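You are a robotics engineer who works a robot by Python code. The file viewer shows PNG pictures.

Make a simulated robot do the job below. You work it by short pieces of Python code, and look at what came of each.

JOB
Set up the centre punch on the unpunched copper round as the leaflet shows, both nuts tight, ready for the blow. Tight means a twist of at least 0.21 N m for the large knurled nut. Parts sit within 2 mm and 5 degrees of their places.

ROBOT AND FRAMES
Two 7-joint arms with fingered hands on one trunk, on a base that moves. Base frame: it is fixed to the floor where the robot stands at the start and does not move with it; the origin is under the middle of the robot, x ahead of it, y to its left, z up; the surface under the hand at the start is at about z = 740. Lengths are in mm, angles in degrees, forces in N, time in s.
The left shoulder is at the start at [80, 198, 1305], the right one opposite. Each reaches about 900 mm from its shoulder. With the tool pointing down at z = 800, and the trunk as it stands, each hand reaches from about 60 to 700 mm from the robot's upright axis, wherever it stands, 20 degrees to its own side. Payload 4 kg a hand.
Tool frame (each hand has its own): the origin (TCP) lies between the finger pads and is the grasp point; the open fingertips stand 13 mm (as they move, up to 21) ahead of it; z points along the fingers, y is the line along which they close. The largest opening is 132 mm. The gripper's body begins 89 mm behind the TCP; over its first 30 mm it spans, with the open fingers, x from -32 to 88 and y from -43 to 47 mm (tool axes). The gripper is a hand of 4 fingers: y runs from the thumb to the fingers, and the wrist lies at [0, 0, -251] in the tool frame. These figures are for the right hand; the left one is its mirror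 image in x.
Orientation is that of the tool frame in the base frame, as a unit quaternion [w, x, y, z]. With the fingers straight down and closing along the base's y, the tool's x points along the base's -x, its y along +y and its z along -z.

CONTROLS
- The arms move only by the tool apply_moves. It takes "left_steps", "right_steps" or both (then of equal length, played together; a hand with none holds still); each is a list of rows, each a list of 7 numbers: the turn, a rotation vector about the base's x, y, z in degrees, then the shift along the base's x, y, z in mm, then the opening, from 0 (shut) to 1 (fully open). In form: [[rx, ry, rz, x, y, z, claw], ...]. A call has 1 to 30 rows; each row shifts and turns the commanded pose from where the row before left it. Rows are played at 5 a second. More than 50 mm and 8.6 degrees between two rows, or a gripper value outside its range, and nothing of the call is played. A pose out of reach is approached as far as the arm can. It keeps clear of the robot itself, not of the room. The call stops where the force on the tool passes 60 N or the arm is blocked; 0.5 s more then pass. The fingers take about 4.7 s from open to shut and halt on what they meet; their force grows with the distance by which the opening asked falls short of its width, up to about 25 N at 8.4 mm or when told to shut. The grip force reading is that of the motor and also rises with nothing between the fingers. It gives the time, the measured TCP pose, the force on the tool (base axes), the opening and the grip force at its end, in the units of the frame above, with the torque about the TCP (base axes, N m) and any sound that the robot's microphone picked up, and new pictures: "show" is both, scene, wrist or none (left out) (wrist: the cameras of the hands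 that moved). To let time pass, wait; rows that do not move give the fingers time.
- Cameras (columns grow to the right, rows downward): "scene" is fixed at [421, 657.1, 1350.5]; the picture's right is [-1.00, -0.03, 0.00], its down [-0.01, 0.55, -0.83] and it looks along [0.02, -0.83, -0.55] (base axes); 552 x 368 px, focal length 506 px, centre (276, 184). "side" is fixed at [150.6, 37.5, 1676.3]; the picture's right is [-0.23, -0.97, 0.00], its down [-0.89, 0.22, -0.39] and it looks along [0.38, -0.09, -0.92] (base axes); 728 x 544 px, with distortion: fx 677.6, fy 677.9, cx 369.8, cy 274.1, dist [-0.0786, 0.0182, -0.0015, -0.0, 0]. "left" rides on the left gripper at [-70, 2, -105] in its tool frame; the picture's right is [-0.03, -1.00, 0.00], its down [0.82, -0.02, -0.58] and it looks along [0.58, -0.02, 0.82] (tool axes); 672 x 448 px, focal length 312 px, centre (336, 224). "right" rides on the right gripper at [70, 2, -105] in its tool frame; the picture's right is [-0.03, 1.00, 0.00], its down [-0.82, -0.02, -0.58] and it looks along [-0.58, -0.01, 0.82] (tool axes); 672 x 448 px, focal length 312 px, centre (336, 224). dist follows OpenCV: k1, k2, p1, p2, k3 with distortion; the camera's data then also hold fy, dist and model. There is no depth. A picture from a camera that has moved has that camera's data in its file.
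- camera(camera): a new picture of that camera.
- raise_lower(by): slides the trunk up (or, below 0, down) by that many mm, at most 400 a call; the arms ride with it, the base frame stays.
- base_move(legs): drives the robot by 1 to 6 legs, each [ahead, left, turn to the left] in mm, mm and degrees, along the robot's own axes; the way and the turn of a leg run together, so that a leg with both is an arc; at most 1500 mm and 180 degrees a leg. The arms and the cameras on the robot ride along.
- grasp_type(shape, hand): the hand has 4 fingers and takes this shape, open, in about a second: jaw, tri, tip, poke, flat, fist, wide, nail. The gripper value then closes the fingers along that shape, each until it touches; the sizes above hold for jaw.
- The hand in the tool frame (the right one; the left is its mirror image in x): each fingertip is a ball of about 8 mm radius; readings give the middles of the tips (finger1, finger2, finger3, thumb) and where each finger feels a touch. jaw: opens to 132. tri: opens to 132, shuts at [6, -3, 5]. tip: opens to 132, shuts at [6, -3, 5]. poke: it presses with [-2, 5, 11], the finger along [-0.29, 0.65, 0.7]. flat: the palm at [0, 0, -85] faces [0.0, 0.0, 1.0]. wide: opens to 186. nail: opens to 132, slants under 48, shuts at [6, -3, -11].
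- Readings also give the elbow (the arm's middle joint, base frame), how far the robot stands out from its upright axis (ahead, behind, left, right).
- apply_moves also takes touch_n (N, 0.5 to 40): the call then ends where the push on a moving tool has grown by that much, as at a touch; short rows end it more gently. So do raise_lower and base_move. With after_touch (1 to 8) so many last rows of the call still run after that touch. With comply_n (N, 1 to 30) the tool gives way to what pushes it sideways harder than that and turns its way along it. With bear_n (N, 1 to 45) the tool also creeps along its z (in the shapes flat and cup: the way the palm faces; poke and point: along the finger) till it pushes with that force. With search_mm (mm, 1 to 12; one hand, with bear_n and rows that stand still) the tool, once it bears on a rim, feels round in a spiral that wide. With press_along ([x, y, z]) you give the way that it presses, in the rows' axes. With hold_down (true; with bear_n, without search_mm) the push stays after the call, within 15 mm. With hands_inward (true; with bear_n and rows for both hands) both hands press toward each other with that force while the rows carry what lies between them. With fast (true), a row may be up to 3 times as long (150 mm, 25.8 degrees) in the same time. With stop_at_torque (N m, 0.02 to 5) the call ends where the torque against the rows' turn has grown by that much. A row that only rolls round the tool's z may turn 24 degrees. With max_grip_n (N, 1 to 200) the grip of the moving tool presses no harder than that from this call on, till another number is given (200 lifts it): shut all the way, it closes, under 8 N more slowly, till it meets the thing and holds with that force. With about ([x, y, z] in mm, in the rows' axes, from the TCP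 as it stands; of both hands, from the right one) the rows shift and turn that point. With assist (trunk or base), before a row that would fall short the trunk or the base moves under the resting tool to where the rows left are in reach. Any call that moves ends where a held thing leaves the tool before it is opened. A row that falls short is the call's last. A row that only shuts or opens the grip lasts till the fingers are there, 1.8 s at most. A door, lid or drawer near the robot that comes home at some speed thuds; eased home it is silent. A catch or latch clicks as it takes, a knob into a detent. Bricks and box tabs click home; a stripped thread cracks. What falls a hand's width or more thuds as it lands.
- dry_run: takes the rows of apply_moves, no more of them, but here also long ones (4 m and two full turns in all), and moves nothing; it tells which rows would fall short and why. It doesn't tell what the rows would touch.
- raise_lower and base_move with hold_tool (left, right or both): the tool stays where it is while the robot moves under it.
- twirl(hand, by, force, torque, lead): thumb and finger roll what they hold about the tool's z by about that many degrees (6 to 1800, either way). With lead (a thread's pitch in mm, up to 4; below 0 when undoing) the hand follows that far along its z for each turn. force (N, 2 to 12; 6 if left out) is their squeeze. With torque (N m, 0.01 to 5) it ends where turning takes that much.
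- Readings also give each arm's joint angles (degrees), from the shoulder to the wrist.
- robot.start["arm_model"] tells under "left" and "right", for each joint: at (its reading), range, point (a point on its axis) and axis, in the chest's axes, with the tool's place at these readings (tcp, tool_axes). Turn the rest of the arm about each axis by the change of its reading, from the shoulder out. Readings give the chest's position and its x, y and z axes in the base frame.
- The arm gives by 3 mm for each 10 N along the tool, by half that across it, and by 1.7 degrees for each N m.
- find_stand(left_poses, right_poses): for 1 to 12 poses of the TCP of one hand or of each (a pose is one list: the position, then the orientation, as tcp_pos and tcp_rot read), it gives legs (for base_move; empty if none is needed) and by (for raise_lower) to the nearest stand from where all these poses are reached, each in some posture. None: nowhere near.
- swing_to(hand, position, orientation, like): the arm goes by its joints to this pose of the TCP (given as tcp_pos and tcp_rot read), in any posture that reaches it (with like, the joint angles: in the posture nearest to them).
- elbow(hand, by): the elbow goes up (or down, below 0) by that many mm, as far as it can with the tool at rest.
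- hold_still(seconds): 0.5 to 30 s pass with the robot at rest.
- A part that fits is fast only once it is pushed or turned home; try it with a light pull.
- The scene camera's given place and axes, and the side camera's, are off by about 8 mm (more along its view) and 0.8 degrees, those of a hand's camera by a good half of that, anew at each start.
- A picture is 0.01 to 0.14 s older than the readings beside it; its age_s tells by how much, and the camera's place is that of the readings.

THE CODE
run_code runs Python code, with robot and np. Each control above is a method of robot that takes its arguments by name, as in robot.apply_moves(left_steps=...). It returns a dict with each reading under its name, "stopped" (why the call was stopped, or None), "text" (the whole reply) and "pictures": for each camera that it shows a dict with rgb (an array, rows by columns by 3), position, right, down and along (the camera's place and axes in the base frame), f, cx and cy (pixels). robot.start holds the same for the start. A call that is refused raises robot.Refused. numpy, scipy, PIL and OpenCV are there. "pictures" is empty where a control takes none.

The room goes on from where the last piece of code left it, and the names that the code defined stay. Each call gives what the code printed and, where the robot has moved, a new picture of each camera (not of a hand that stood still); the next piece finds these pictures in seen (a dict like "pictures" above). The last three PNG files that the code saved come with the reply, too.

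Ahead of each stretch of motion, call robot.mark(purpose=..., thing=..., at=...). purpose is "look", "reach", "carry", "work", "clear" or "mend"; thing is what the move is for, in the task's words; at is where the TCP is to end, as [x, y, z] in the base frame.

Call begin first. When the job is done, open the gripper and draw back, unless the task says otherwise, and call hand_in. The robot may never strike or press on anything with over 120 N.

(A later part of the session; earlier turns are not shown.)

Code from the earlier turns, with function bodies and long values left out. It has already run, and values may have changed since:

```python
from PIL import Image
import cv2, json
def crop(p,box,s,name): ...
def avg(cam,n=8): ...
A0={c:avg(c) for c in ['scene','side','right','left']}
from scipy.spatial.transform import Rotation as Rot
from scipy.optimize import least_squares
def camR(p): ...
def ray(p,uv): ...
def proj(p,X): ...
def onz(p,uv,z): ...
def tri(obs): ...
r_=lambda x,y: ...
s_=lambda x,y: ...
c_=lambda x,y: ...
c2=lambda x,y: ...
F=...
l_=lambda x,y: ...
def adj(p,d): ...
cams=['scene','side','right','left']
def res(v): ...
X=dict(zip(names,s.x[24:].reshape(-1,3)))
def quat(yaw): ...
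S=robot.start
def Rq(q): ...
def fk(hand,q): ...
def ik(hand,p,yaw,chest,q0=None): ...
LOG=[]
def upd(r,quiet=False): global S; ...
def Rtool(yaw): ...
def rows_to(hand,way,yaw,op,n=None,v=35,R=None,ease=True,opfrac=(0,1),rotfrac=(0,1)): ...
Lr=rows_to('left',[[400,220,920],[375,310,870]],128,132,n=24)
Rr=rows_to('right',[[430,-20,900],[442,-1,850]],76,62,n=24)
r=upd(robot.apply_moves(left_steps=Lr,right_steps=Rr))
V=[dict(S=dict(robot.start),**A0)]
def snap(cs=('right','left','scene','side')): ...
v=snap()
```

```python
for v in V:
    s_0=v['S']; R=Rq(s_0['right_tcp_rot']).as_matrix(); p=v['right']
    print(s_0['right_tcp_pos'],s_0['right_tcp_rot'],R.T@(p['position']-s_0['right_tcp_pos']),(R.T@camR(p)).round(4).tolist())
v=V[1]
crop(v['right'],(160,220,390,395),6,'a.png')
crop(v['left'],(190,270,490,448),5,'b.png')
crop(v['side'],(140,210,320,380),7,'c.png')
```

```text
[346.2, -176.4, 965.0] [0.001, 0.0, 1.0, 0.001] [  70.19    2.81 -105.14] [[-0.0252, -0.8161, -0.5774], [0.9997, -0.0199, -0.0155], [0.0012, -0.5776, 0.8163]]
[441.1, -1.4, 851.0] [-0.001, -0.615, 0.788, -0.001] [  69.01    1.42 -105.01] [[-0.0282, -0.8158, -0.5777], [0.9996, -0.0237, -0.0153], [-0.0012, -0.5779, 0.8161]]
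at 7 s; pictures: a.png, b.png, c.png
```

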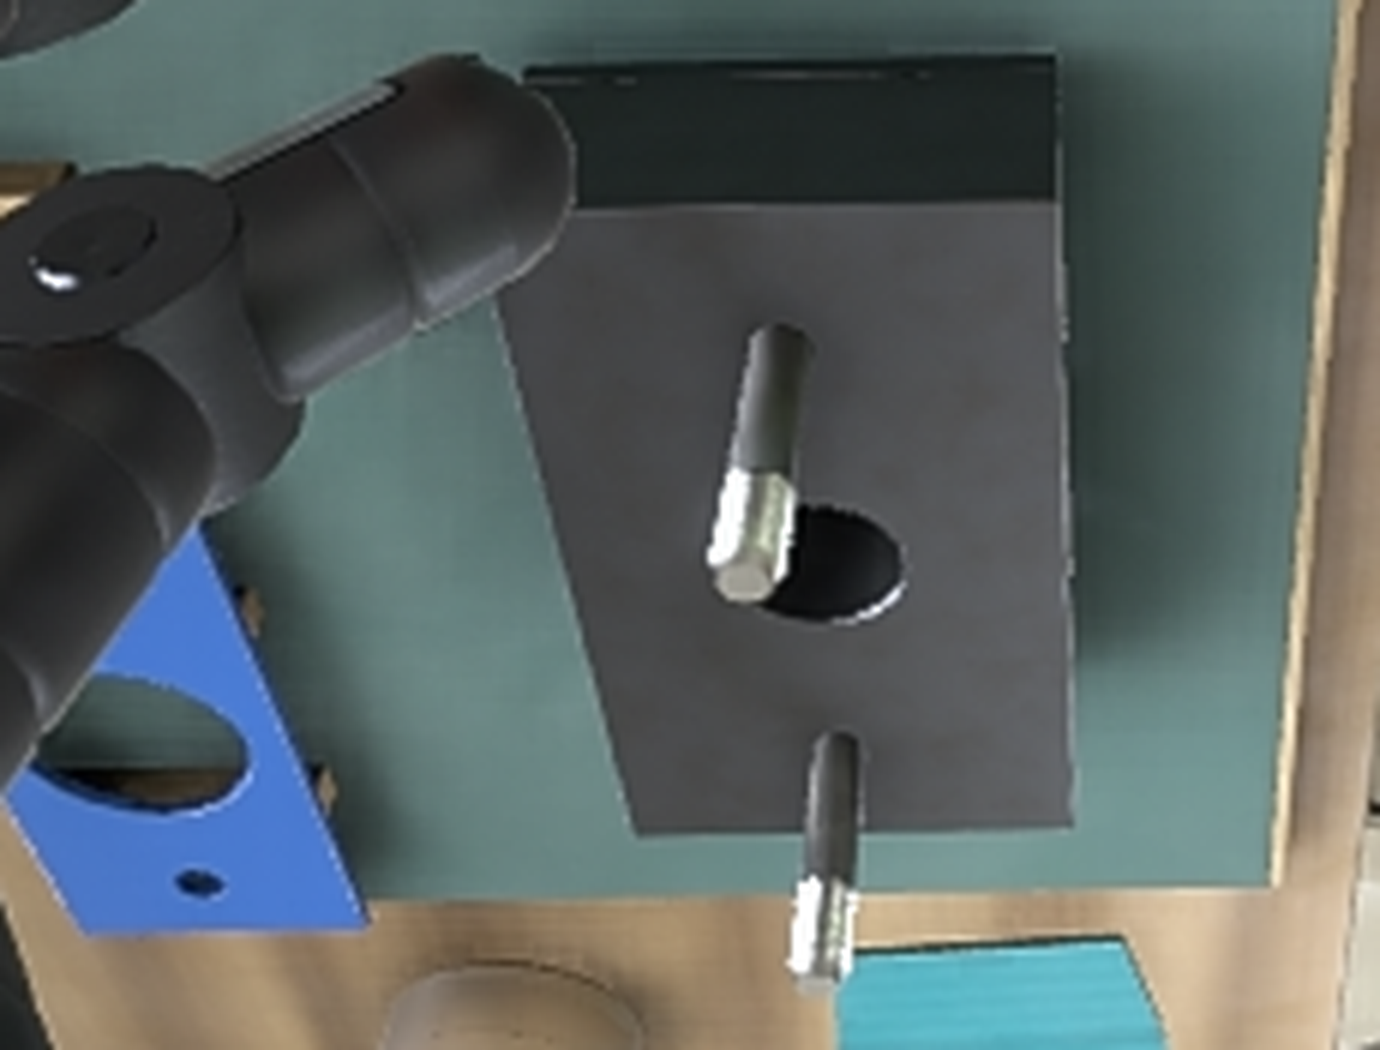

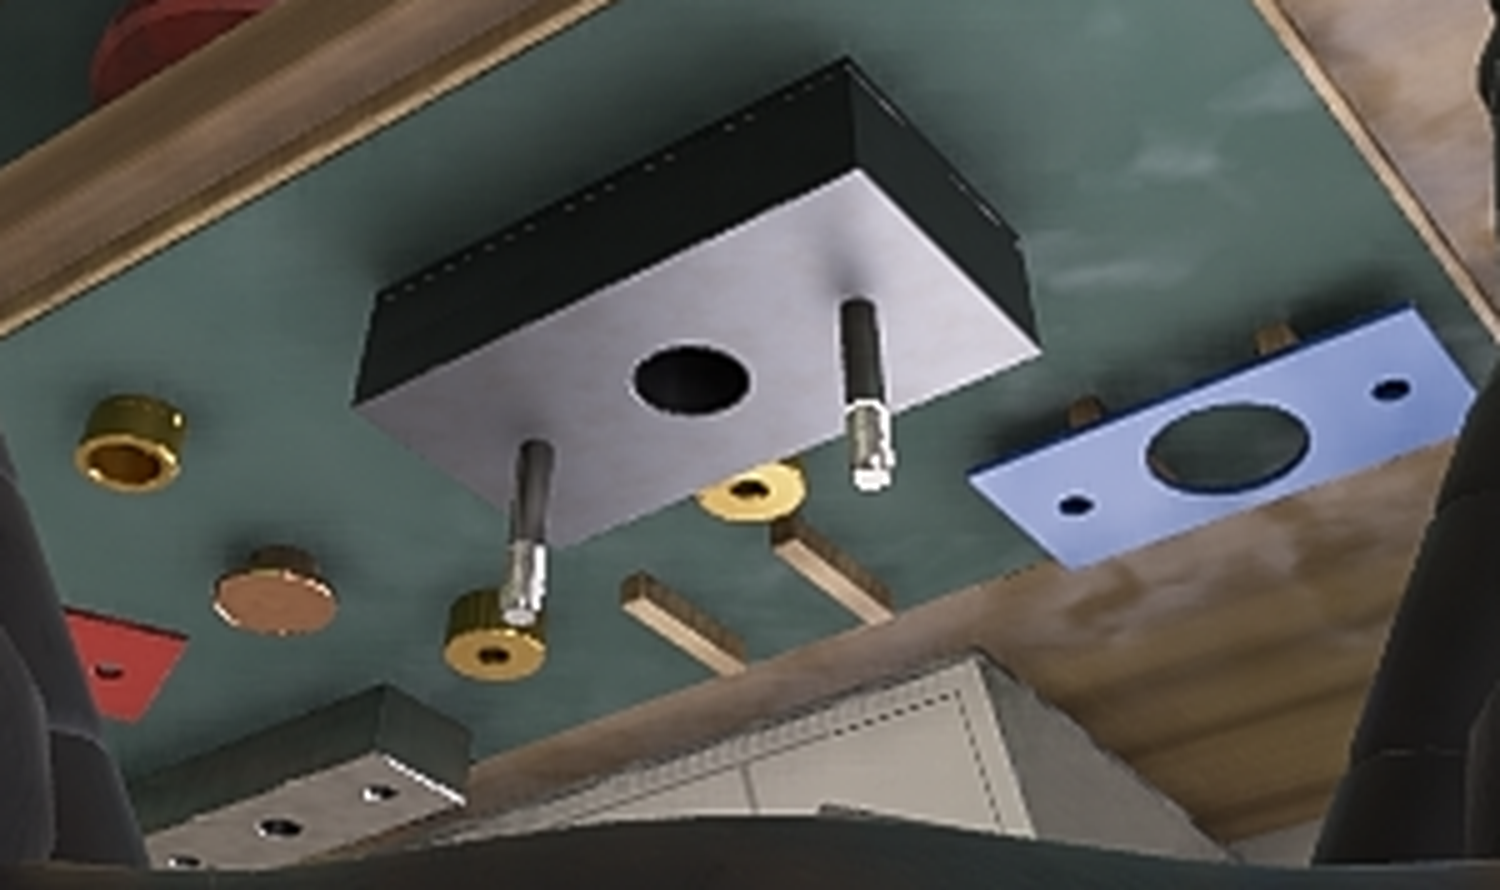

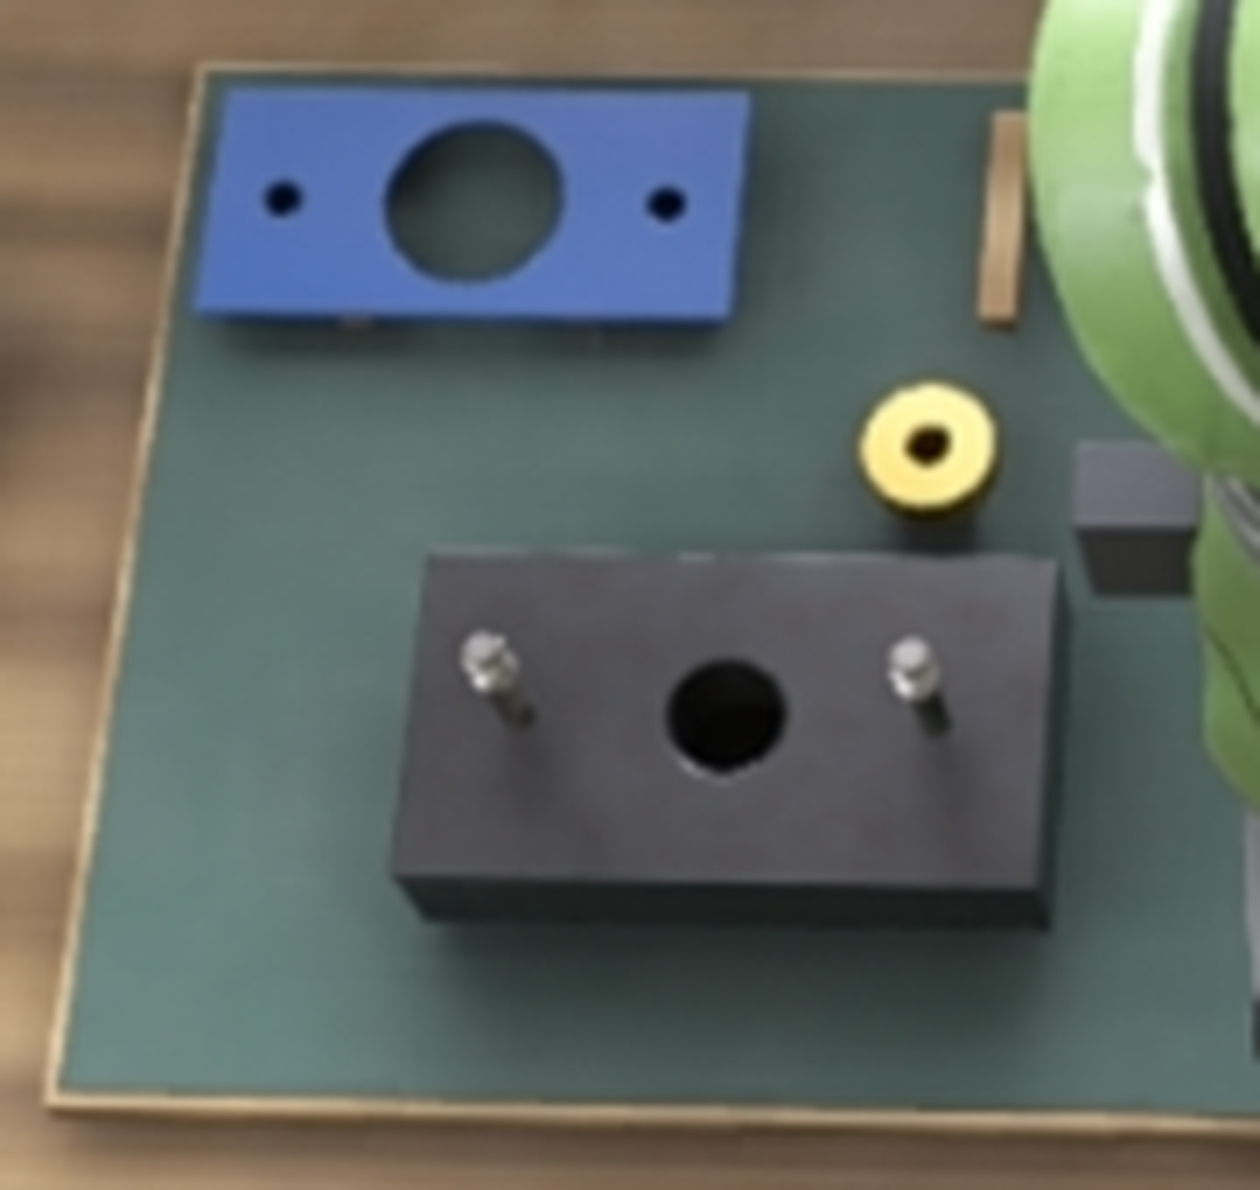

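```python
OBS=[(0,c,k,tuple(uv)) for k in F for c,uv in F[k].items()]
def add(vi,c,box0,s,**pts):
    for k,uv in pts.items(): OBS.append((vi,c,k,(box0[0]+uv[0]/s,box0[1]+uv[1]/s)))
add(0,'scene',(80,250),7,baseB=(1270,270),baseC=(1070,722),baseD=(748,642),bore=(1026,441),stud2=(937,465),blueh2=(240,787))
add(1,'right',(160,220),6,baseB=(1058,202),baseC=(1074,827),baseD=(634,836),stud1=(744,582),stud2=(818,983),blueh2=(200,883),baseBb=(1056,53))
add(1,'right',(0,0),2,cu=(402,179),hold=(650,247),nut1=(256,291))
add(1,'left',(190,270),5,baseB=(354,404),baseC=(858,167),baseD=(1042,352),bore=(690,380),stud1=(520,617),stud2=(871,480),blueh=(1075,505),blueh2=(1390,390),nut2=(749,489),nut1=(494,655),cu=(276,601),hold=(128,463),redh2=(108,671),redC=(187,639),redD=(134,723),barh2=(380,793),barc=(279,827),baseBb=(377,292),baseCb=(847,56))
add(1,'side',(140,210),7,baseB=(1038,888),baseC=(393,874),baseD=(430,552),bore=(726,717),stud1=(912,655),stud2=(484,646),blueh2=(283,198))
add(0,'scene',(80,250),7,baseCb=(1076,812))
def ba(extra=None,ps=0.3,show=True):
    global D,X,DV
    names=sorted({o[2] for o in OBS}); names=[k for k in names if sum(o[2]==k for o in OBS)>1]
    hv=sorted({(o[0],o[1]) for o in OBS if o[1] in('right','left')})
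    X0=np.array([tri([(V[o[0]][o[1]],o[3]) for o in OBS if o[2]==k])[0] for k in names])
    groups={}
    for o in OBS:
        if o[2] in names: groups.setdefault((o[0],o[1]),[]).append(o)
    def un(v): return dict(zip(cams,v[:24].reshape(4,6))),dict(zip(hv,v[24:24+6*len(hv)].reshape(-1,6))),dict(zip(names,v[24+6*len(hv):].reshape(-1,3)))
    def res(v,rep=False):
        D,DV,X=un(v); r=[]
        for (vi,c),os in groups.items():
            p=adj(V[vi][c],D[c]+DV.get((vi,c),0)); e=proj(p,[X[o[2]] for o in os])-[o[3] for o in os]
            r+=list(e.ravel()/.35)
            if rep: print(vi,c,'rms',np.sqrt((e**2).mean()).round(2),[(o[2],x.round(1).tolist()) for o,x in zip(os,e) if abs(x).max()>.7])
        for i,c in enumerate(cams): r+=list(D[c]/((1 if i<2 else .55)*np.array([4.5,4.5,8,.5,.5,.5])))
        for k in hv: r+=list(DV[k]/np.array([ps]*3+[ps/4]*3))
        for g in [['redc','redA','redB','redC','redD','redh1','redh2'],['barc','barh1','barh2'],['nut1','nut2'],['mat','mat2','baseBb','baseCb'],['bore','baseA','baseB','baseC','baseD'],['stud1','stud2']]:
            r+=[(X[k][2]-X[g[0]][2])/.3 for k in g[1:]]
        r+=list(((X['stud1']+X['stud2'])/2-X['bore'])[:2]/.2)+list((X['baseB']-X['baseBb'])[:2]/.5)+list((X['baseC']-X['baseCb'])[:2]/.5)
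        if extra: r+=extra(D,DV,X)
        return np.array(r)
    s=least_squares(res,np.r_[np.zeros(24+6*len(hv)),X0.ravel()],loss='soft_l1')
    D,DV,X=un(s.x); sd=np.sqrt(np.diag(np.linalg.inv(s.jac.T@s.jac))); sD,_,sX=un(sd)
    if show:
        res(s.x,True); print(D,sD['right']); print(DV)
        for k in X: print(k,X[k],sX[k])
ba()
def cal(vi,c): return adj(V[vi][c],D[c]+DV.get((vi,c),0))
def overlay(p,box,s,name,curves=(),pts=()):
    im=np.array(Image.fromarray(p['rgb']).crop(box).resize((int((box[2]-box[0])*s),int((box[3]-box[1])*s)),Image.LANCZOS))
    for cv_ in curves:
        uv=(proj(p,cv_)-box[:2])*s
        for u in uv: cv2.circle(im,(int(u[0]),int(u[1])),1,(0,255,255),-1)
    for q in pts:
        u=(proj(p,q)[0]-box[:2])*s; cv2.drawMarker(im,(int(u[0]),int(u[1])),(255,0,255),cv2.MARKER_CROSS,14,1)
    Image.fromarray(im).save(name)
def circ(c,r,n=60): a=np.linspace(0,2*np.pi,n,endpoint=False); return np.array(c)+np.stack([r*np.cos(a),r*np.sin(a),0*a],1)
def ball(p,c,r,n=50):
    d=c-p['position']; L=np.linalg.norm(d); d/=L; u=np.cross(d,[1,0,0]);u/=np.linalg.norm(u);w=np.cross(d,u)
    a=np.linspace(0,2*np.pi,n,endpoint=False); rr=r*L/np.sqrt(L*L-r*r); return c+rr*(np.outer(np.cos(a),u)+np.outer(np.sin(a),w))
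def tips(s,hand='right'): return Rq(s[hand+'_tcp_rot']).apply(np.array(s[hand+'_fingertips']))+s[hand+'_tcp_pos']
p=cal(1,'right')
overlay(p,(150,40,500,290),4,'a.png',[ball(p,t,8) for t in tips(S)]+[circ(X['hold'],12.5),circ(X['cu'],16.5)])
```

```text
0 right rms 0.22 [('cu', [-0.8, -0.1]), ('hold', [0.2, 1.0])]
0 scene rms 0.22 []
0 left rms 0.06 []
0 side rms 0.2 []
1 right rms 0.17 []
1 left rms 0.19 [('redC', [-0.1, 0.7])]
1 side rms 0.22 []
{'scene': array([ 0.52,  0.67, -4.91,  0.9 , -0.28, -0.47]), 'side': array([ 0.75, -2.8 , -0.67,  0.08,  0.01,  0.05]), 'right': array([ 2.33,  1.81, 10.29,  0.06,  0.07,  0.16]), 'left': array([-1.08, -0.08,  0.45,  0.16,  0.06, -0.4 ])} [1.   1.74 2.22 0.14 0.16 0.15]
{(0, 'left'): array([-0.01, -0.06, -0.02,  0.02,  0.  , -0.02]), (0, 'right'): array([-0.05, -0.  , -0.08, -0.03, -0.03,  0.05]), (1, 'left'): array([-0.01,  0.06,  0.02, -0.01,  0.  ,  0.  ]), (1, 'right'): array([ 0.08,  0.02,  0.1 ,  0.03,  0.04, -0.03])}
barc [ 568.52 -140.93  769.11] [1.29 1.18 2.84]
barh1 [ 558.31 -181.5   769.09] [1.34 1.26 2.85]
barh2 [ 579.11 -100.17  769.14] [1.27 1.13 2.84]
baseA [527.8   61.36 779.99] [1.12 0.95 2.7 ]
baseB [460.8   78.81 780.  ] [0.79 0.79 2.68]
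baseBb [460.81  78.48 750.8 ] [0.8  0.78 2.71]
baseC [493.16 203.69 779.92] [0.91 0.91 2.69]
baseCb [493.13 203.41 750.76] [0.93 0.94 2.74]
baseD [560.46 186.54 780.13] [1.11 0.98 2.71]
blueh [638.64 128.11 759.1 ] [1.42 1.12 2.88]
blueh2 [659.67 209.51 759.13] [1.46 1.14 2.83]
bore [510.56 132.12 780.03] [0.92 0.86 2.69]
cu [506.83 -42.53 758.83] [0.97 0.91 2.77]
die [ 519.14 -227.86  763.18] [1.38 1.36 3.  ]
hold [444.12  -5.37 760.03] [0.8  0.76 2.72]
leafBL [697.48  35.55 743.63] [1.66 1.28 2.97]
leafBR [ 592.9  -371.16  745.09] [1.96 2.16 3.27]
mat [ 572.64 -273.03  750.73] [1.53 1.59 2.73]
mat2 [ 343.61 -215.5   750.73] [0.96 1.08 2.74]
nut1 [566.75 -25.73 760.6 ] [1.14 0.99 2.79]
nut2 [568.77  83.04 760.61] [1.13 0.99 2.79]
punch [ 468.13 -212.83  813.08] [1.27 1.19 2.91]
redA [ 403.59 -169.43  751.85] [0.93 1.02 2.81]
redB [ 391.85 -117.22  751.65] [0.83 0.89 2.8 ]
redC [504.92 -92.64 751.54] [1.08 1.   2.81]
redD [ 516.31 -145.2   751.87] [1.18 1.11 2.81]
redc [ 453.74 -131.01  751.71] [1.   0.98 2.79]
redh1 [ 413.24 -140.15  751.76] [0.89 0.96 2.8 ]
redh2 [ 495.21 -122.26  751.67] [1.07 1.04 2.8 ]
stick1a [630.24   3.06 756.88] [1.4  1.14 2.86]
stick1b [583.03  15.07 756.63] [1.23 1.03 2.84]
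stud1 [500.13  91.6  816.76] [0.88 0.83 2.65]
stud2 [521.13 172.6  816.72] [0.98 0.92 2.65]
at 7 s; pictures: a.png
```

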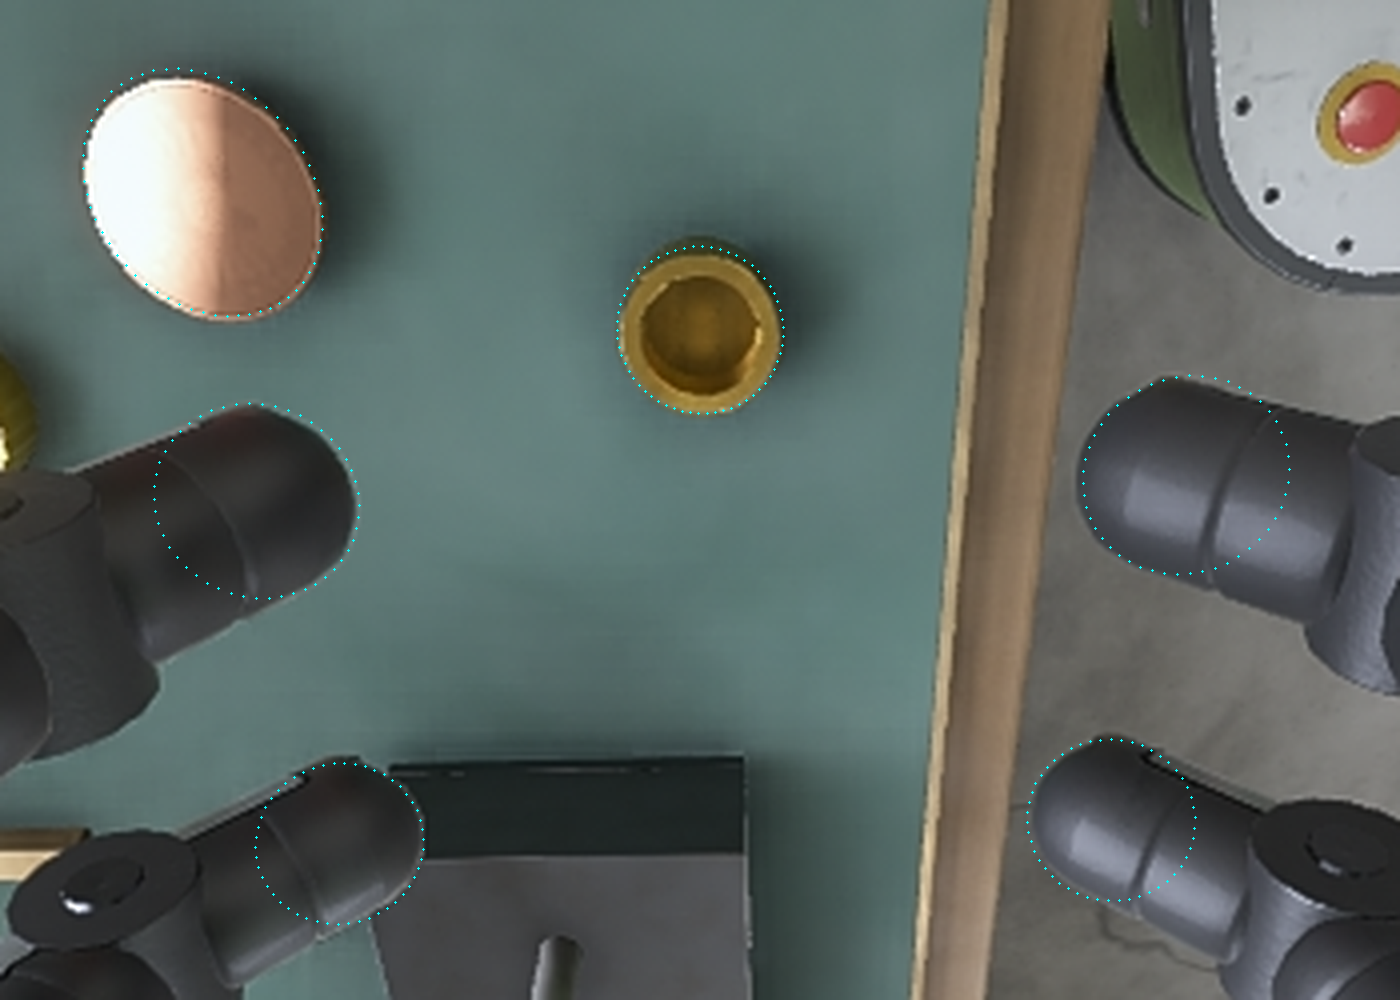

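```python
def tcp_for(pt,yaw,off=(18,0,0)): return np.array(pt,float)-Rtool(yaw).apply(off)
def go(way,yaw,op,quiet=False,mv={},**k):
    return upd(robot.apply_moves(right_steps=rows_to('right',way,yaw,op,**k),**mv),quiet)
t=tcp_for([444.1,-5.2,770],76)
robot.mark(purpose='reach',thing='brass cup',at=t.tolist())
go([t],76,34,n=7)
v=snap(); p=cal(2,'right')
overlay(p,(200,90,470,320),5,'a.png',[ball(p,t,8) for t in tips(S)]+[circ(X['hold'],12),circ(X['hold']-[0,0,10],12)])
crop(v['left'],(170,310,290,420),10,'b.png')
```

```text
clock: 8.7
right_tcp_pos: [446.3, 12.1, 770.7]
right_tcp_rot: [0.002, -0.615, 0.789, 0.001]
right_ft_force: [0.4, 0.2, -0.1]
right_torque: [0.02, 0.0, 0.0]
right_gripper_width: 30.8
right_grasp_force: 0.1
right_shape: nail
right_fingertips: [[17.8, 24.9, -11.3], [-18.4, 25.2, -10.8], [-18.1, -25.8, -11.0], [17.8, -24.8, -10.0]]
right_joint angles: [-29.8, -8.5, 50.4, 52.2, 141.9, 115.1, 5.8]
right joints allow a turn about the tool's z of: [170.0, -180.0]
view 2
at 9 s; pictures: scene, right, side, a.png, b.png
```

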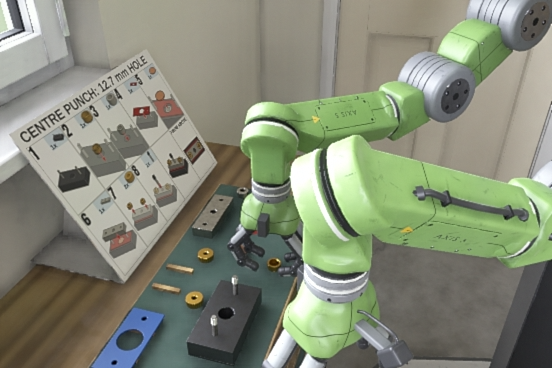

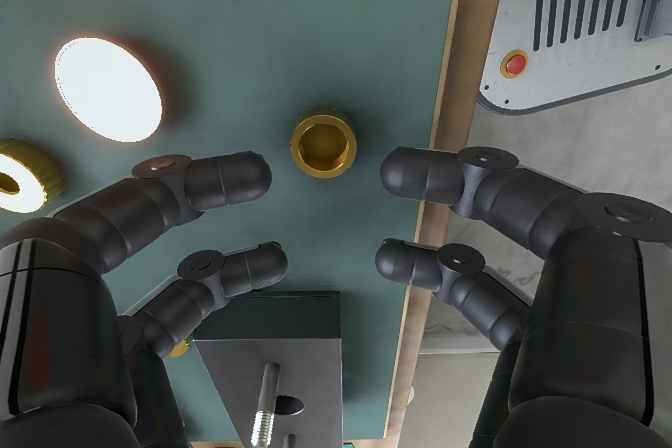

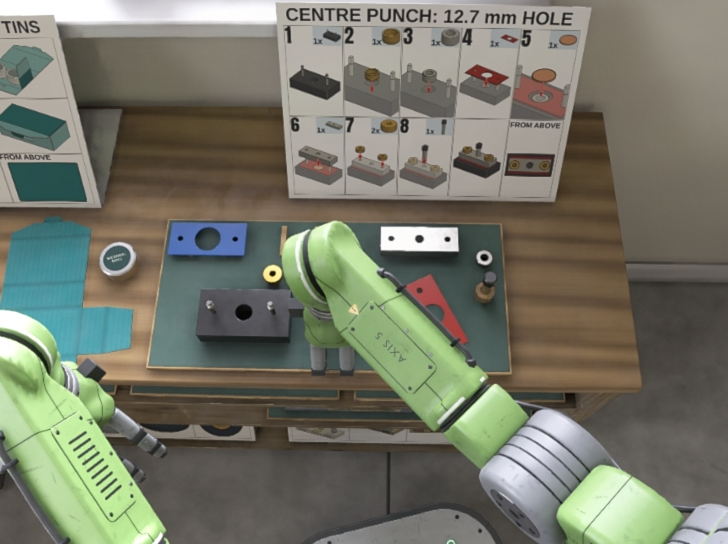

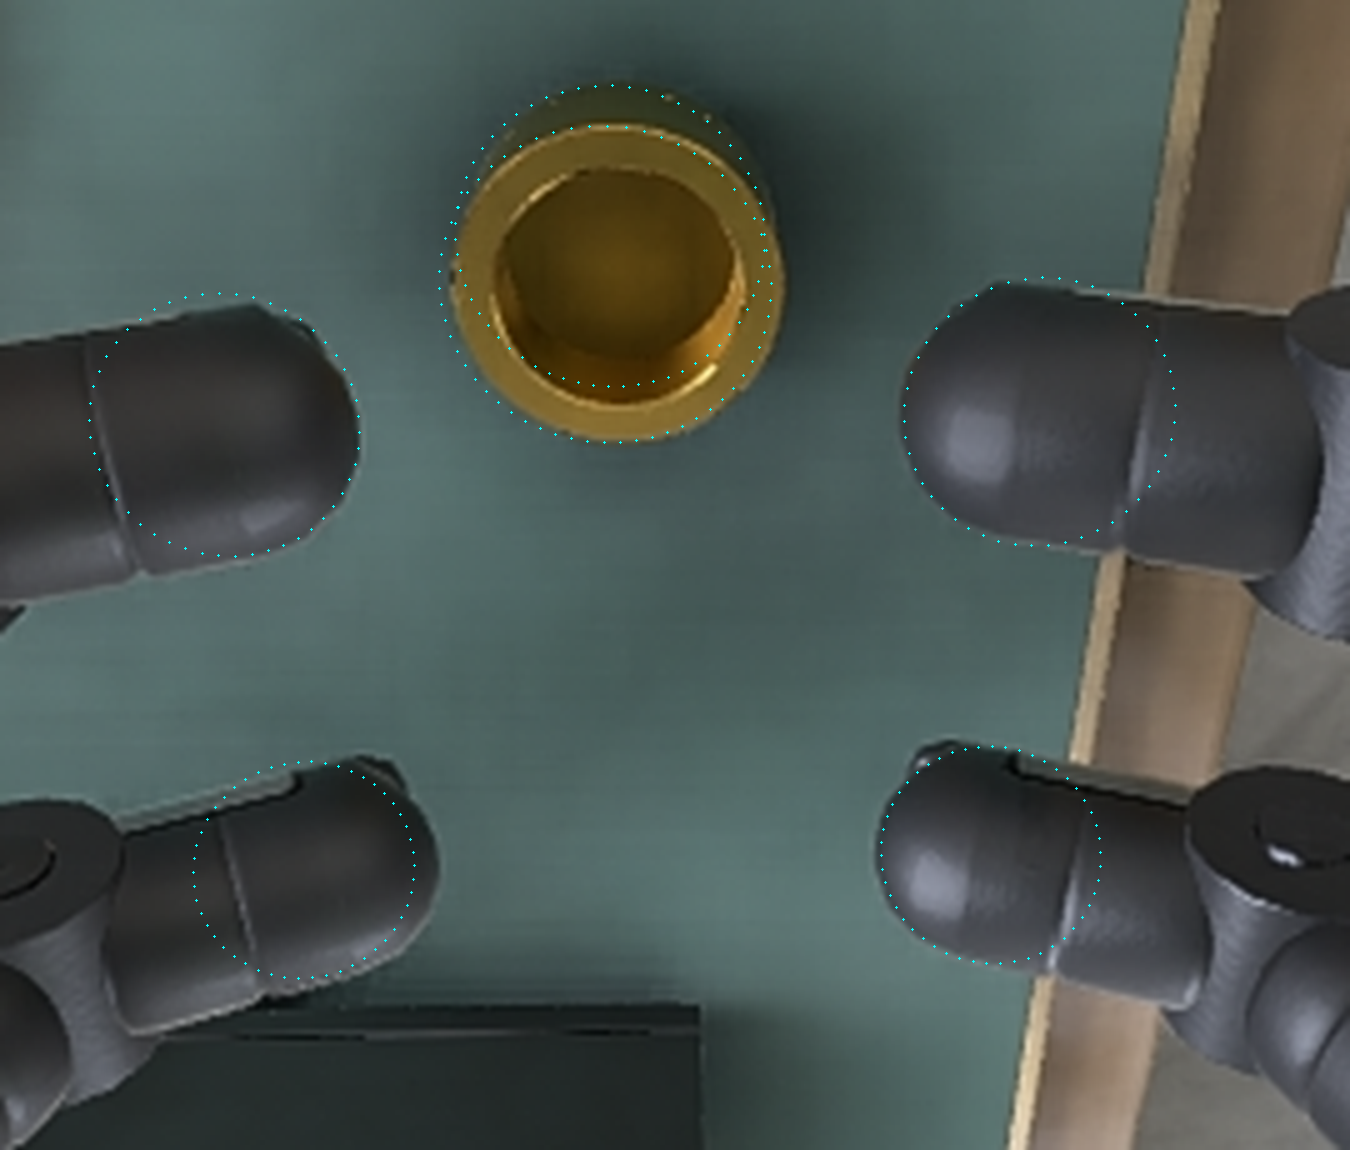

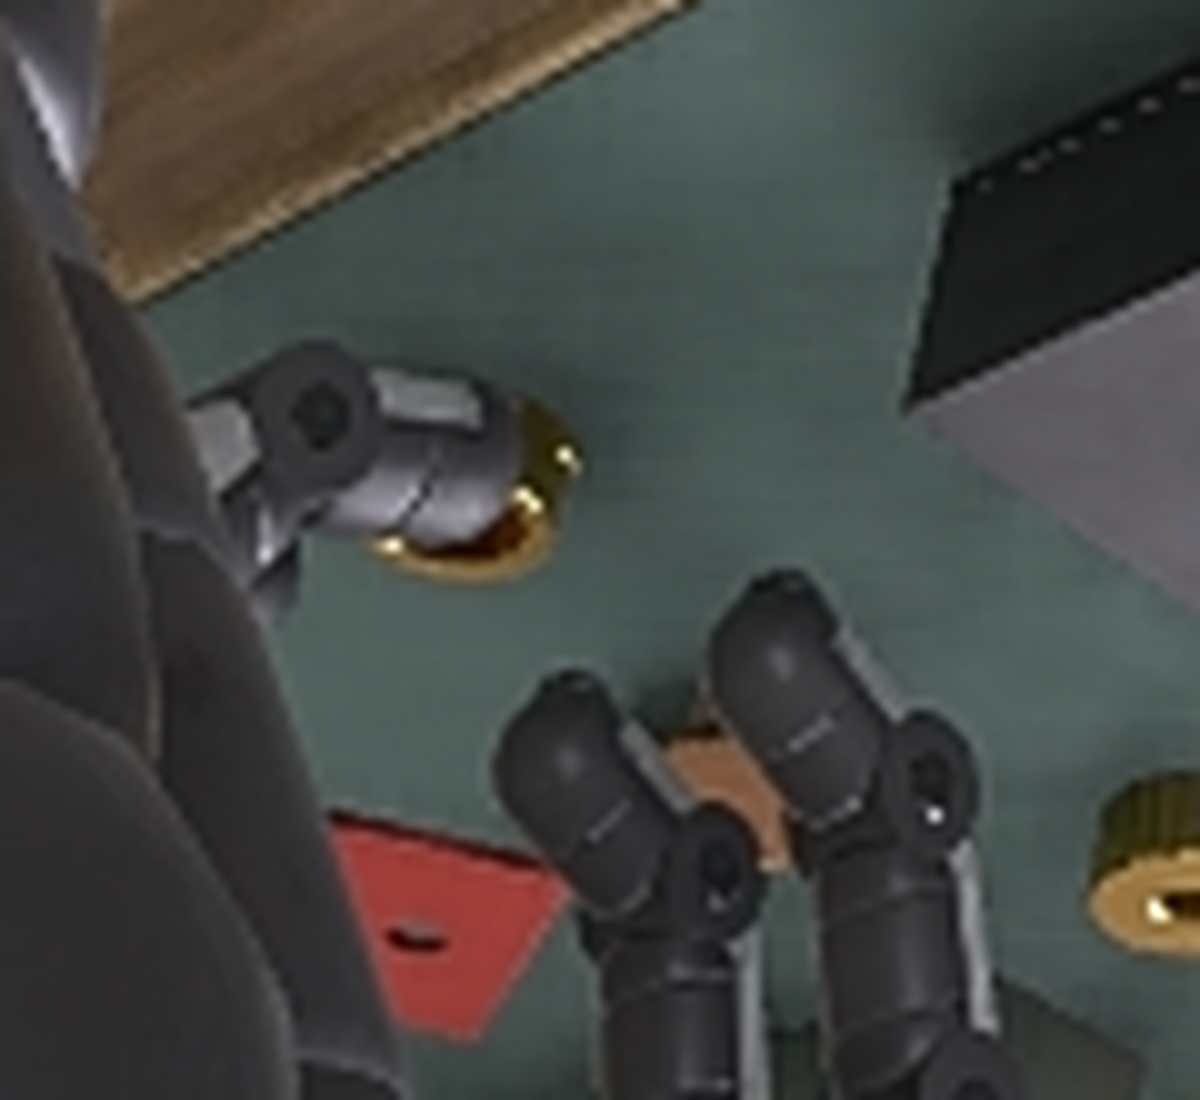

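```python
from scipy.ndimage import map_coordinates, gaussian_filter
def edgepts(p,P3,N3,w=2.5,minmag=4):
    """search the strongest colour edge along the projected normal"""
    im=p['rgb'].astype(float); u=proj(p,P3); T3=np.cross(N3,[0,0,1.]) if np.abs(N3[:,2]).max()<1e-6 else None
    n=proj(p,P3+.1*N3)-u
    if T3 is not None:
        t=proj(p,P3+.1*T3)-u; m=np.stack([-t[:,1],t[:,0]],1); n=m*np.sign((m*n).sum(1))[:,None]
    n/=np.linalg.norm(n,axis=1)[:,None]; ss=np.arange(-w-1,w+1.01,.25); out=[]
    for a,b in zip(u,n):
        tt=np.array([-b[1],b[0]]); pr=0
        for o in(-.7,0,.7):
            q=a+ss[:,None]*b+o*tt-.5
            pr=pr+np.stack([map_coordinates(im[...,c],[q[:,1],q[:,0]],order=1,mode='nearest') for c in range(3)],1)/3
        g=np.linalg.norm(pr[4:]-pr[:-4],axis=1); s2=ss[2:-2]; i=g.argmax()
        if g[i]<minmag or i<2 or i>len(g)-3: continue
        sl=slice(max(0,i-4),i+5); ww=np.clip(g[sl]-g[i]*.5,0,None); out.append(a+b*(ww*s2[sl]).sum()/ww.sum())
    return np.array(out)
def fitcirc(p,c,r,ang=(0,360),fixr=False,w=3,n=72,it=3):
    c=np.array(c,float); angs=[ang] if np.isscalar(ang[0]) else ang
    a=np.radians(np.concatenate([np.linspace(x,y,max(5,int(n*(y-x)/360)),endpoint=False) for x,y in angs])); N=np.stack([np.cos(a),np.sin(a),0*a],1)
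    for k in range(it):
        e=edgepts(p,c+r*N,N,w if k==0 else max(1.2,w/2)); Q=np.array([onz(p,u,c[2]) for u in e])[:,:2]
        f=lambda v:np.linalg.norm(Q-v[:2],axis=1)-(r if fixr else v[2])
        s=least_squares(f,[*c[:2],r],loss='cauchy',f_scale=.15); c[:2]=s.x[:2]
        if not fixr: r=s.x[2]
    return c,round(r,2),round(np.median(abs(s.fun)),2),len(Q)
for vi in (1,2):
    print(vi,fitcirc(cal(vi,'right'),X['hold']+[-.4,0,0],12),fitcirc(cal(vi,'right'),X['cu'],16))
for v in V:
    s_0=v['S']; R=Rq(s_0['right_tcp_rot']).as_matrix(); p=v['right']
    print(s_0['right_tcp_pos'],s_0['right_tcp_rot'],R.T@(p['position']-s_0['right_tcp_pos']),(R.T@camR(p)).round(4).tolist(),s_0['chest position'],s_0['robot x, y, heading'])
print([robot.camera(camera='right')['pictures']['right']['position'] for i in range(3)])
print(robot.camera(camera='right')['text'])
p=cal(2,'right')
overlay(p,(170,280,400,448),6,'a.png',[circ(X['bore'],12.5)],[X[k] for k in ['baseA','baseB','baseBb','stud1']])
p=cal(1,'left')
overlay(p,(195,325,355,405),9,'b.png',[circ(X['bore'],12.5),circ(X['hold'],12),circ(X['hold']-[0,0,10],12),circ(X['cu'],16)])
```

```text
1 (array([444.28,  -4.83, 760.03]), np.float64(11.98), np.float64(0.07), 72) (array([507.22, -41.63, 758.83]), np.float64(16.33), np.float64(0.07), 72)
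2 (array([443.2 ,  -5.27, 760.03]), np.float64(12.0), np.float64(0.05), 72) (array([506.01, -41.98, 758.83]), np.float64(16.32), np.float64(0.06), 72)
[346.2, -176.4, 965.0] [0.001, 0.0, 1.0, 0.001] [  70.19    2.81 -105.14] [[-0.0252, -0.8161, -0.5774], [0.9997, -0.0199, -0.0155], [0.0012, -0.5776, 0.8163]] [0.6, -0.8, 1303.8] [-0.6, 2.8, 0.3]
[441.1, -1.4, 851.0] [-0.001, -0.615, 0.788, -0.001] [  69.01    1.42 -105.01] [[-0.0282, -0.8158, -0.5777], [0.9996, -0.0237, -0.0153], [-0.0012, -0.5779, 0.8161]] [2.6, -0.0, 1301.8] [-0.6, 2.8, 0.3]
[446.3, 12.1, 770.7] [0.002, -0.615, 0.789, 0.001] [  67.72    2.03 -105.  ] [[-0.0271, -0.8165, -0.5767], [0.9996, -0.0223, -0.0155], [-0.0002, -0.5769, 0.8168]] [1.9, 0.2, 1304.1] [-0.6, 2.8, 0.3]
[array([427.6, -53.5, 875.4]), array([427.6, -53.5, 875.4]), array([427.6, -53.5, 875.4])]
taken
at 9 s; pictures: a.png, b.png
```

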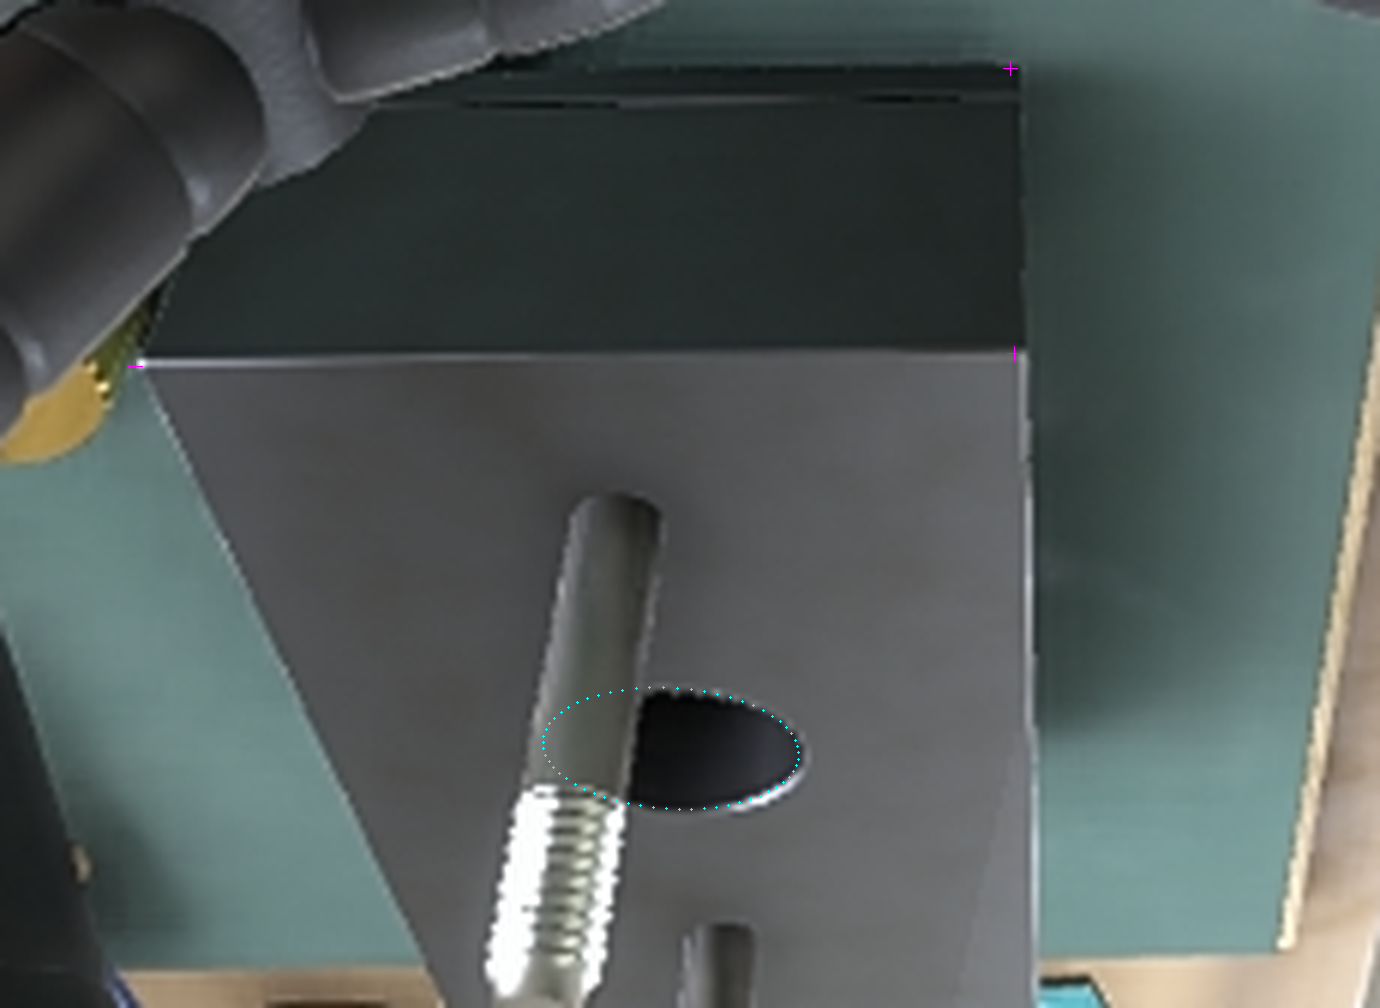

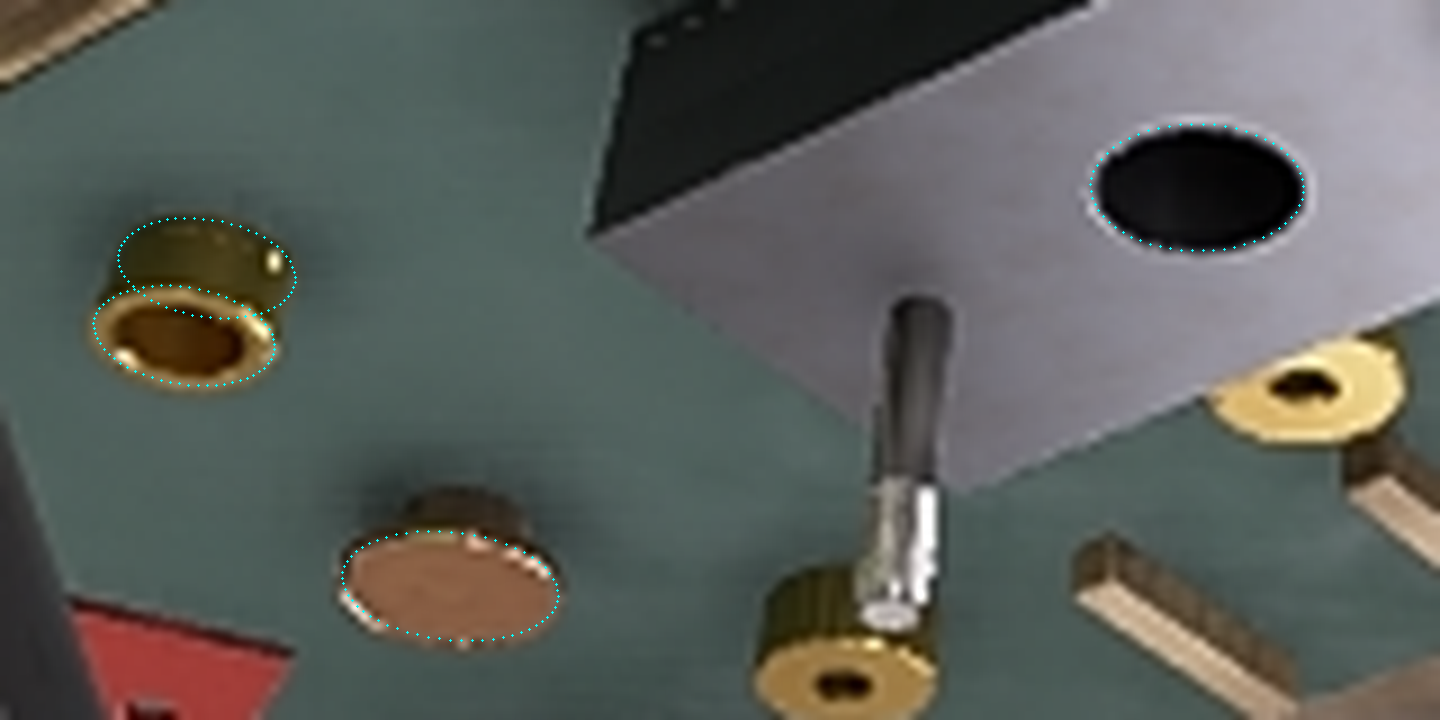

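```python
Rm=Rot.from_matrix([Rq(v['S']['right_tcp_rot']).as_matrix().T@camR(v['right']) for v in V]).mean().as_matrix()
def toolcam(p,pos=None):
    q=dict(p); q['position']=np.array([69.5,2,-105.]); q['right'],q['down'],q['along']=Rm.T; q=adj(q,D['right'])
    if pos is not None: q['position']=np.array(pos)
    return q
def fitball(p,c,angs,r=8,w=4):
    """angs: picture angles (deg, 0=right, 90=down) of the free outline"""
    c=np.array(c,float); o=p['position']
    for k in range(3):
        B=ball(p,c,r,90); u=proj(p,B)-proj(p,c); a=np.degrees(np.arctan2(u[:,1],u[:,0]))
        m=((a-angs[0])%360)<(angs[1]-angs[0]); e=edgepts(p,B[m],(B[m]-c)/r,w if k==0 else 1.5)
        Dd=np.array([ray(p,x)[1] for x in e]); L=np.linalg.norm(c-o)
        s=least_squares(lambda v:np.r_[np.linalg.norm(np.cross(Dd,v-o),axis=1)-r,np.linalg.norm(v-o)-L],c,loss='cauchy',f_scale=.15); c=s.x
    s2=least_squares(lambda v:np.r_[np.linalg.norm(np.cross(Dd,v[:3]-o),axis=1)-v[3],np.linalg.norm(v[:3]-o)-L],[*c,r],loss='cauchy',f_scale=.15)
    return c,s2.x[3],np.median(abs(s.fun))
BO=[]
for vi,y,z,ar,al in [(0,74,5,(150,290),(-110,30)),(1,39,-1,(100,225),(-40,75)),(2,25,-11,(95,215),(-25,85))]:
    p=toolcam(V[vi]['right'])
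    for sx in(1,-1):
        for sy in(1,-1):
            c0=np.array([18*sx,y*sy,z]); c,r,e=fitball(p,c0,ar if sy>0 else al); print(vi,c0,c,round(r,2),round(e,2)); BO.append((vi,c0,proj(p,c)[0]))
for use in [(0,),(1,),(2,),(0,1,2)]:
    s=least_squares(lambda v:np.concatenate([proj(toolcam(V[0]['right'],v),c0)[0]-u for vi,c0,u in BO if vi in use]),toolcam(V[0]['right'])['position']); print(use,s.x,s.fun.std())
print(toolcam(V[0]['right'])['position'])
add(2,'right',(170,280),6,baseA=(140,363),baseB=(1024,351),baseBb=(1021,66))
OBS[:]=[o for o in OBS if not(o[0]==1 and o[1]=='right' and o[2] in('hold','cu'))]
for vi in(1,2):
    p=cal(vi,'right')
    for k,r in(('hold',12),('cu',16.3)): OBS.append((vi,'right',k,tuple(proj(p,fitcirc(p,X[k],r)[0])[0])))
ba(ps=.6)
```

```text
0 [18 74  5] [18.73 73.15  5.93] 7.8 0.06
0 [ 18 -74   5] [ 18.38 -73.06   5.9 ] 7.67 0.07
0 [-18  74   5] [-17.69  73.23   5.77] 7.9 0.06
0 [-18 -74   5] [-18.16 -72.76   5.8 ] 7.92 0.06
1 [18 39 -1] [18.88 39.11 -0.6 ] 7.75 0.05
1 [ 18 -39  -1] [ 18.6  -38.12  -0.32] 7.73 0.08
1 [-18  39  -1] [-17.63  39.17  -0.78] 8.21 0.06
1 [-18 -39  -1] [-17.82 -38.33  -0.58] 8.18 0.04
2 [ 18  25 -11] [ 19.31  24.75 -10.24] 7.47 0.07
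2 [ 18 -25 -11] [ 19.39 -24.86 -10.24] 7.63 0.06
2 [-18  25 -11] [-17.09  24.85 -10.07] 7.56 0.06
2 [-18 -25 -11] [-17.45 -24.2  -10.25] 8.26 0.09
(0,) [ 62.31   3.99 -99.7 ] 0.9199975868698179
(1,) [ 61.78   3.63 -98.63] 0.704463032239287
(2,) [ 61.17   4.06 -98.87] 0.9662441593359966
(0, 1, 2) [ 61.96   3.92 -99.43] 1.2131591049195525
[ 62.02   4.14 -97.64]
0 right rms 0.18 [('hold', [0.2, 0.8])]
0 scene rms 0.23 []
0 left rms 0.06 []
0 side rms 0.19 []
1 right rms 0.18 []
1 left rms 0.19 [('redC', [-0.1, 0.7])]
1 side rms 0.21 []
2 right rms 0.05 []
{'scene': array([ 0.35,  0.11, -5.55,  0.89, -0.24, -0.37]), 'side': array([ 0.34, -1.47, -1.58,  0.15,  0.08,  0.15]), 'right': array([ 2.07,  1.32,  9.48,  0.09, -0.02,  0.21]), 'left': array([-1.  , -0.05,  0.56,  0.13,  0.04, -0.28])} [1.15 1.74 2.23 0.15 0.17 0.18]
{(0, 'left'): array([ 0.02, -0.13, -0.05,  0.05,  0.02, -0.03]), (0, 'right'): array([-0.05, -0.01, -0.13, -0.06, -0.05,  0.12]), (1, 'left'): array([-0.08,  0.13,  0.06, -0.01, -0.01, -0.03]), (1, 'right'): array([ 0.52, -0.09, -0.09,  0.06,  0.08,  0.01]), (2, 'right'): array([-0.27,  0.17,  0.34,  0.03, -0.03, -0.06])}
barc [ 568.29 -142.03  769.03] [1.6  1.46 2.84]
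barh1 [ 557.97 -182.64  769.  ] [1.63 1.56 2.85]
barh2 [ 578.97 -101.24  769.07] [1.58 1.39 2.84]
baseA [528.12  60.55 779.91] [1.27 1.07 2.68]
baseB [460.71  78.14 779.86] [1.02 0.94 2.66]
baseBb [460.62  77.8  750.57] [1.03 0.95 2.7 ]
baseC [493.33 203.13 779.79] [1.17 1.09 2.67]
baseCb [493.33 202.83 750.55] [1.19 1.11 2.73]
baseD [560.73 185.81 779.99] [1.39 1.18 2.68]
blueh [638.99 127.17 758.97] [1.74 1.34 2.86]
blueh2 [660.21 208.61 758.9 ] [1.81 1.41 2.81]
bore [510.65 131.46 779.91] [1.17 1.03 2.67]
cu [506.66 -42.86 759.03] [1.25 1.12 2.76]
die [ 518.69 -229.01  763.  ] [1.65 1.67 3.  ]
hold [443.82  -5.97 759.92] [1.03 0.97 2.71]
leafBL [697.83  34.34 743.53] [2.01 1.53 2.96]
leafBR [ 592.43 -373.03  744.71] [2.29 2.56 3.29]
mat [ 572.22 -274.46  750.51] [1.86 1.93 2.72]
mat2 [ 342.82 -216.14  750.51] [1.2  1.37 2.73]
nut1 [566.76 -26.86 760.45] [1.44 1.23 2.78]
nut2 [568.92  82.19 760.46] [1.43 1.19 2.78]
punch [ 467.58 -213.79  813.  ] [1.49 1.48 2.89]
redA [ 403.05 -170.14  751.69] [1.17 1.29 2.82]
redB [ 391.4 -117.8  751.5] [1.06 1.14 2.81]
redC [504.69 -93.52 751.41] [1.35 1.25 2.82]
redD [ 516.01 -146.18  751.74] [1.46 1.39 2.82]
redc [ 453.35 -131.8   751.57] [1.25 1.25 2.8 ]
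redh1 [ 412.77 -140.81  751.61] [1.12 1.22 2.81]
redh2 [ 494.91 -123.15  751.53] [1.34 1.3  2.81]
stick1a [630.4    1.99 756.82] [1.73 1.37 2.86]
stick1b [583.12  14.13 756.57] [1.53 1.26 2.84]
stud1 [500.14  90.91 816.66] [1.13 1.   2.61]
stud2 [521.29 171.97 816.63] [1.23 1.09 2.62]
at 9 s; pictures: none, as the robot has not moved
```

```python
CAMT=np.array([61.6,4.0,-99.0]); PIN=np.array([18.4,0,-11.])
def RmC(): return Rm@Rot.from_rotvec(np.radians(D['right'][3:])).as_matrix()
def loc(p):
    R=camR(p)@RmC().T; return p['position']-R@CAMT,Rot.from_matrix(R)
def rel(d,op,n=3,rv=(0,0,0)):
    t=np.linspace(0,1,n+1); s=np.diff(3*t**2-2*t**3); return [[*(np.array(rv)*k),*(np.array(d)*k),op/132] for k in s]
def still(op,n=1): return [[0,0,0,0,0,0,op/132]]*n
t,R=loc(cal(2,'right')); pin=t+R.apply(PIN); print(t,pin)
d=X['hold']+[0,0,.3]-pin; print(d)
robot.mark(purpose='reach',thing='brass cup',at=(np.array(S['right_tcp_pos'])+d).tolist())
upd(robot.apply_moves(right_steps=rel(d,34,4)+still(34)+still(20,2),max_grip_n=6))
v=snap(); p=cal(3,'right'); print(loc(p)[0])
crop(v['right'],(200,90,470,320),5,'a.png')
crop(v['left'],(170,310,290,420),10,'b.png')
```

```text
[446.88  12.67 769.47] [442.37  -5.2  780.41]
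[  1.45  -0.77 -20.19]
clock: 11.1
right_tcp_pos: [450.9, 11.6, 749.1]
right_tcp_rot: [0.002, -0.615, 0.789, 0.001]
right_ft_force: [-0.5, 0.0, 0.5]
right_mean force: [0.02, -0.01, 0.08]
right_torque: [0.0, -0.01, 0.01]
right_gripper_width: 17.1
right_grasp_force: 2.9
right_shape: nail
right_fingertips: [[17.8, 17.1, -11.2], [-18.1, 11.3, -12.8], [-18.3, -11.6, -13.8], [18.1, -18.0, -11.3]]
right_touch: [[19.7, 12.2, -10.8], -, -, [19.6, -12.1, -11.2]]
right_joint angles: [-29.4, -6.3, 46.5, 50.9, 144.3, 110.6, 7.7]
right joints allow a turn about the tool's z of: [170.0, -180.0]
view 3
[449.81  11.85 747.09]
at 11 s; pictures: scene, right, side, a.png, b.png
```

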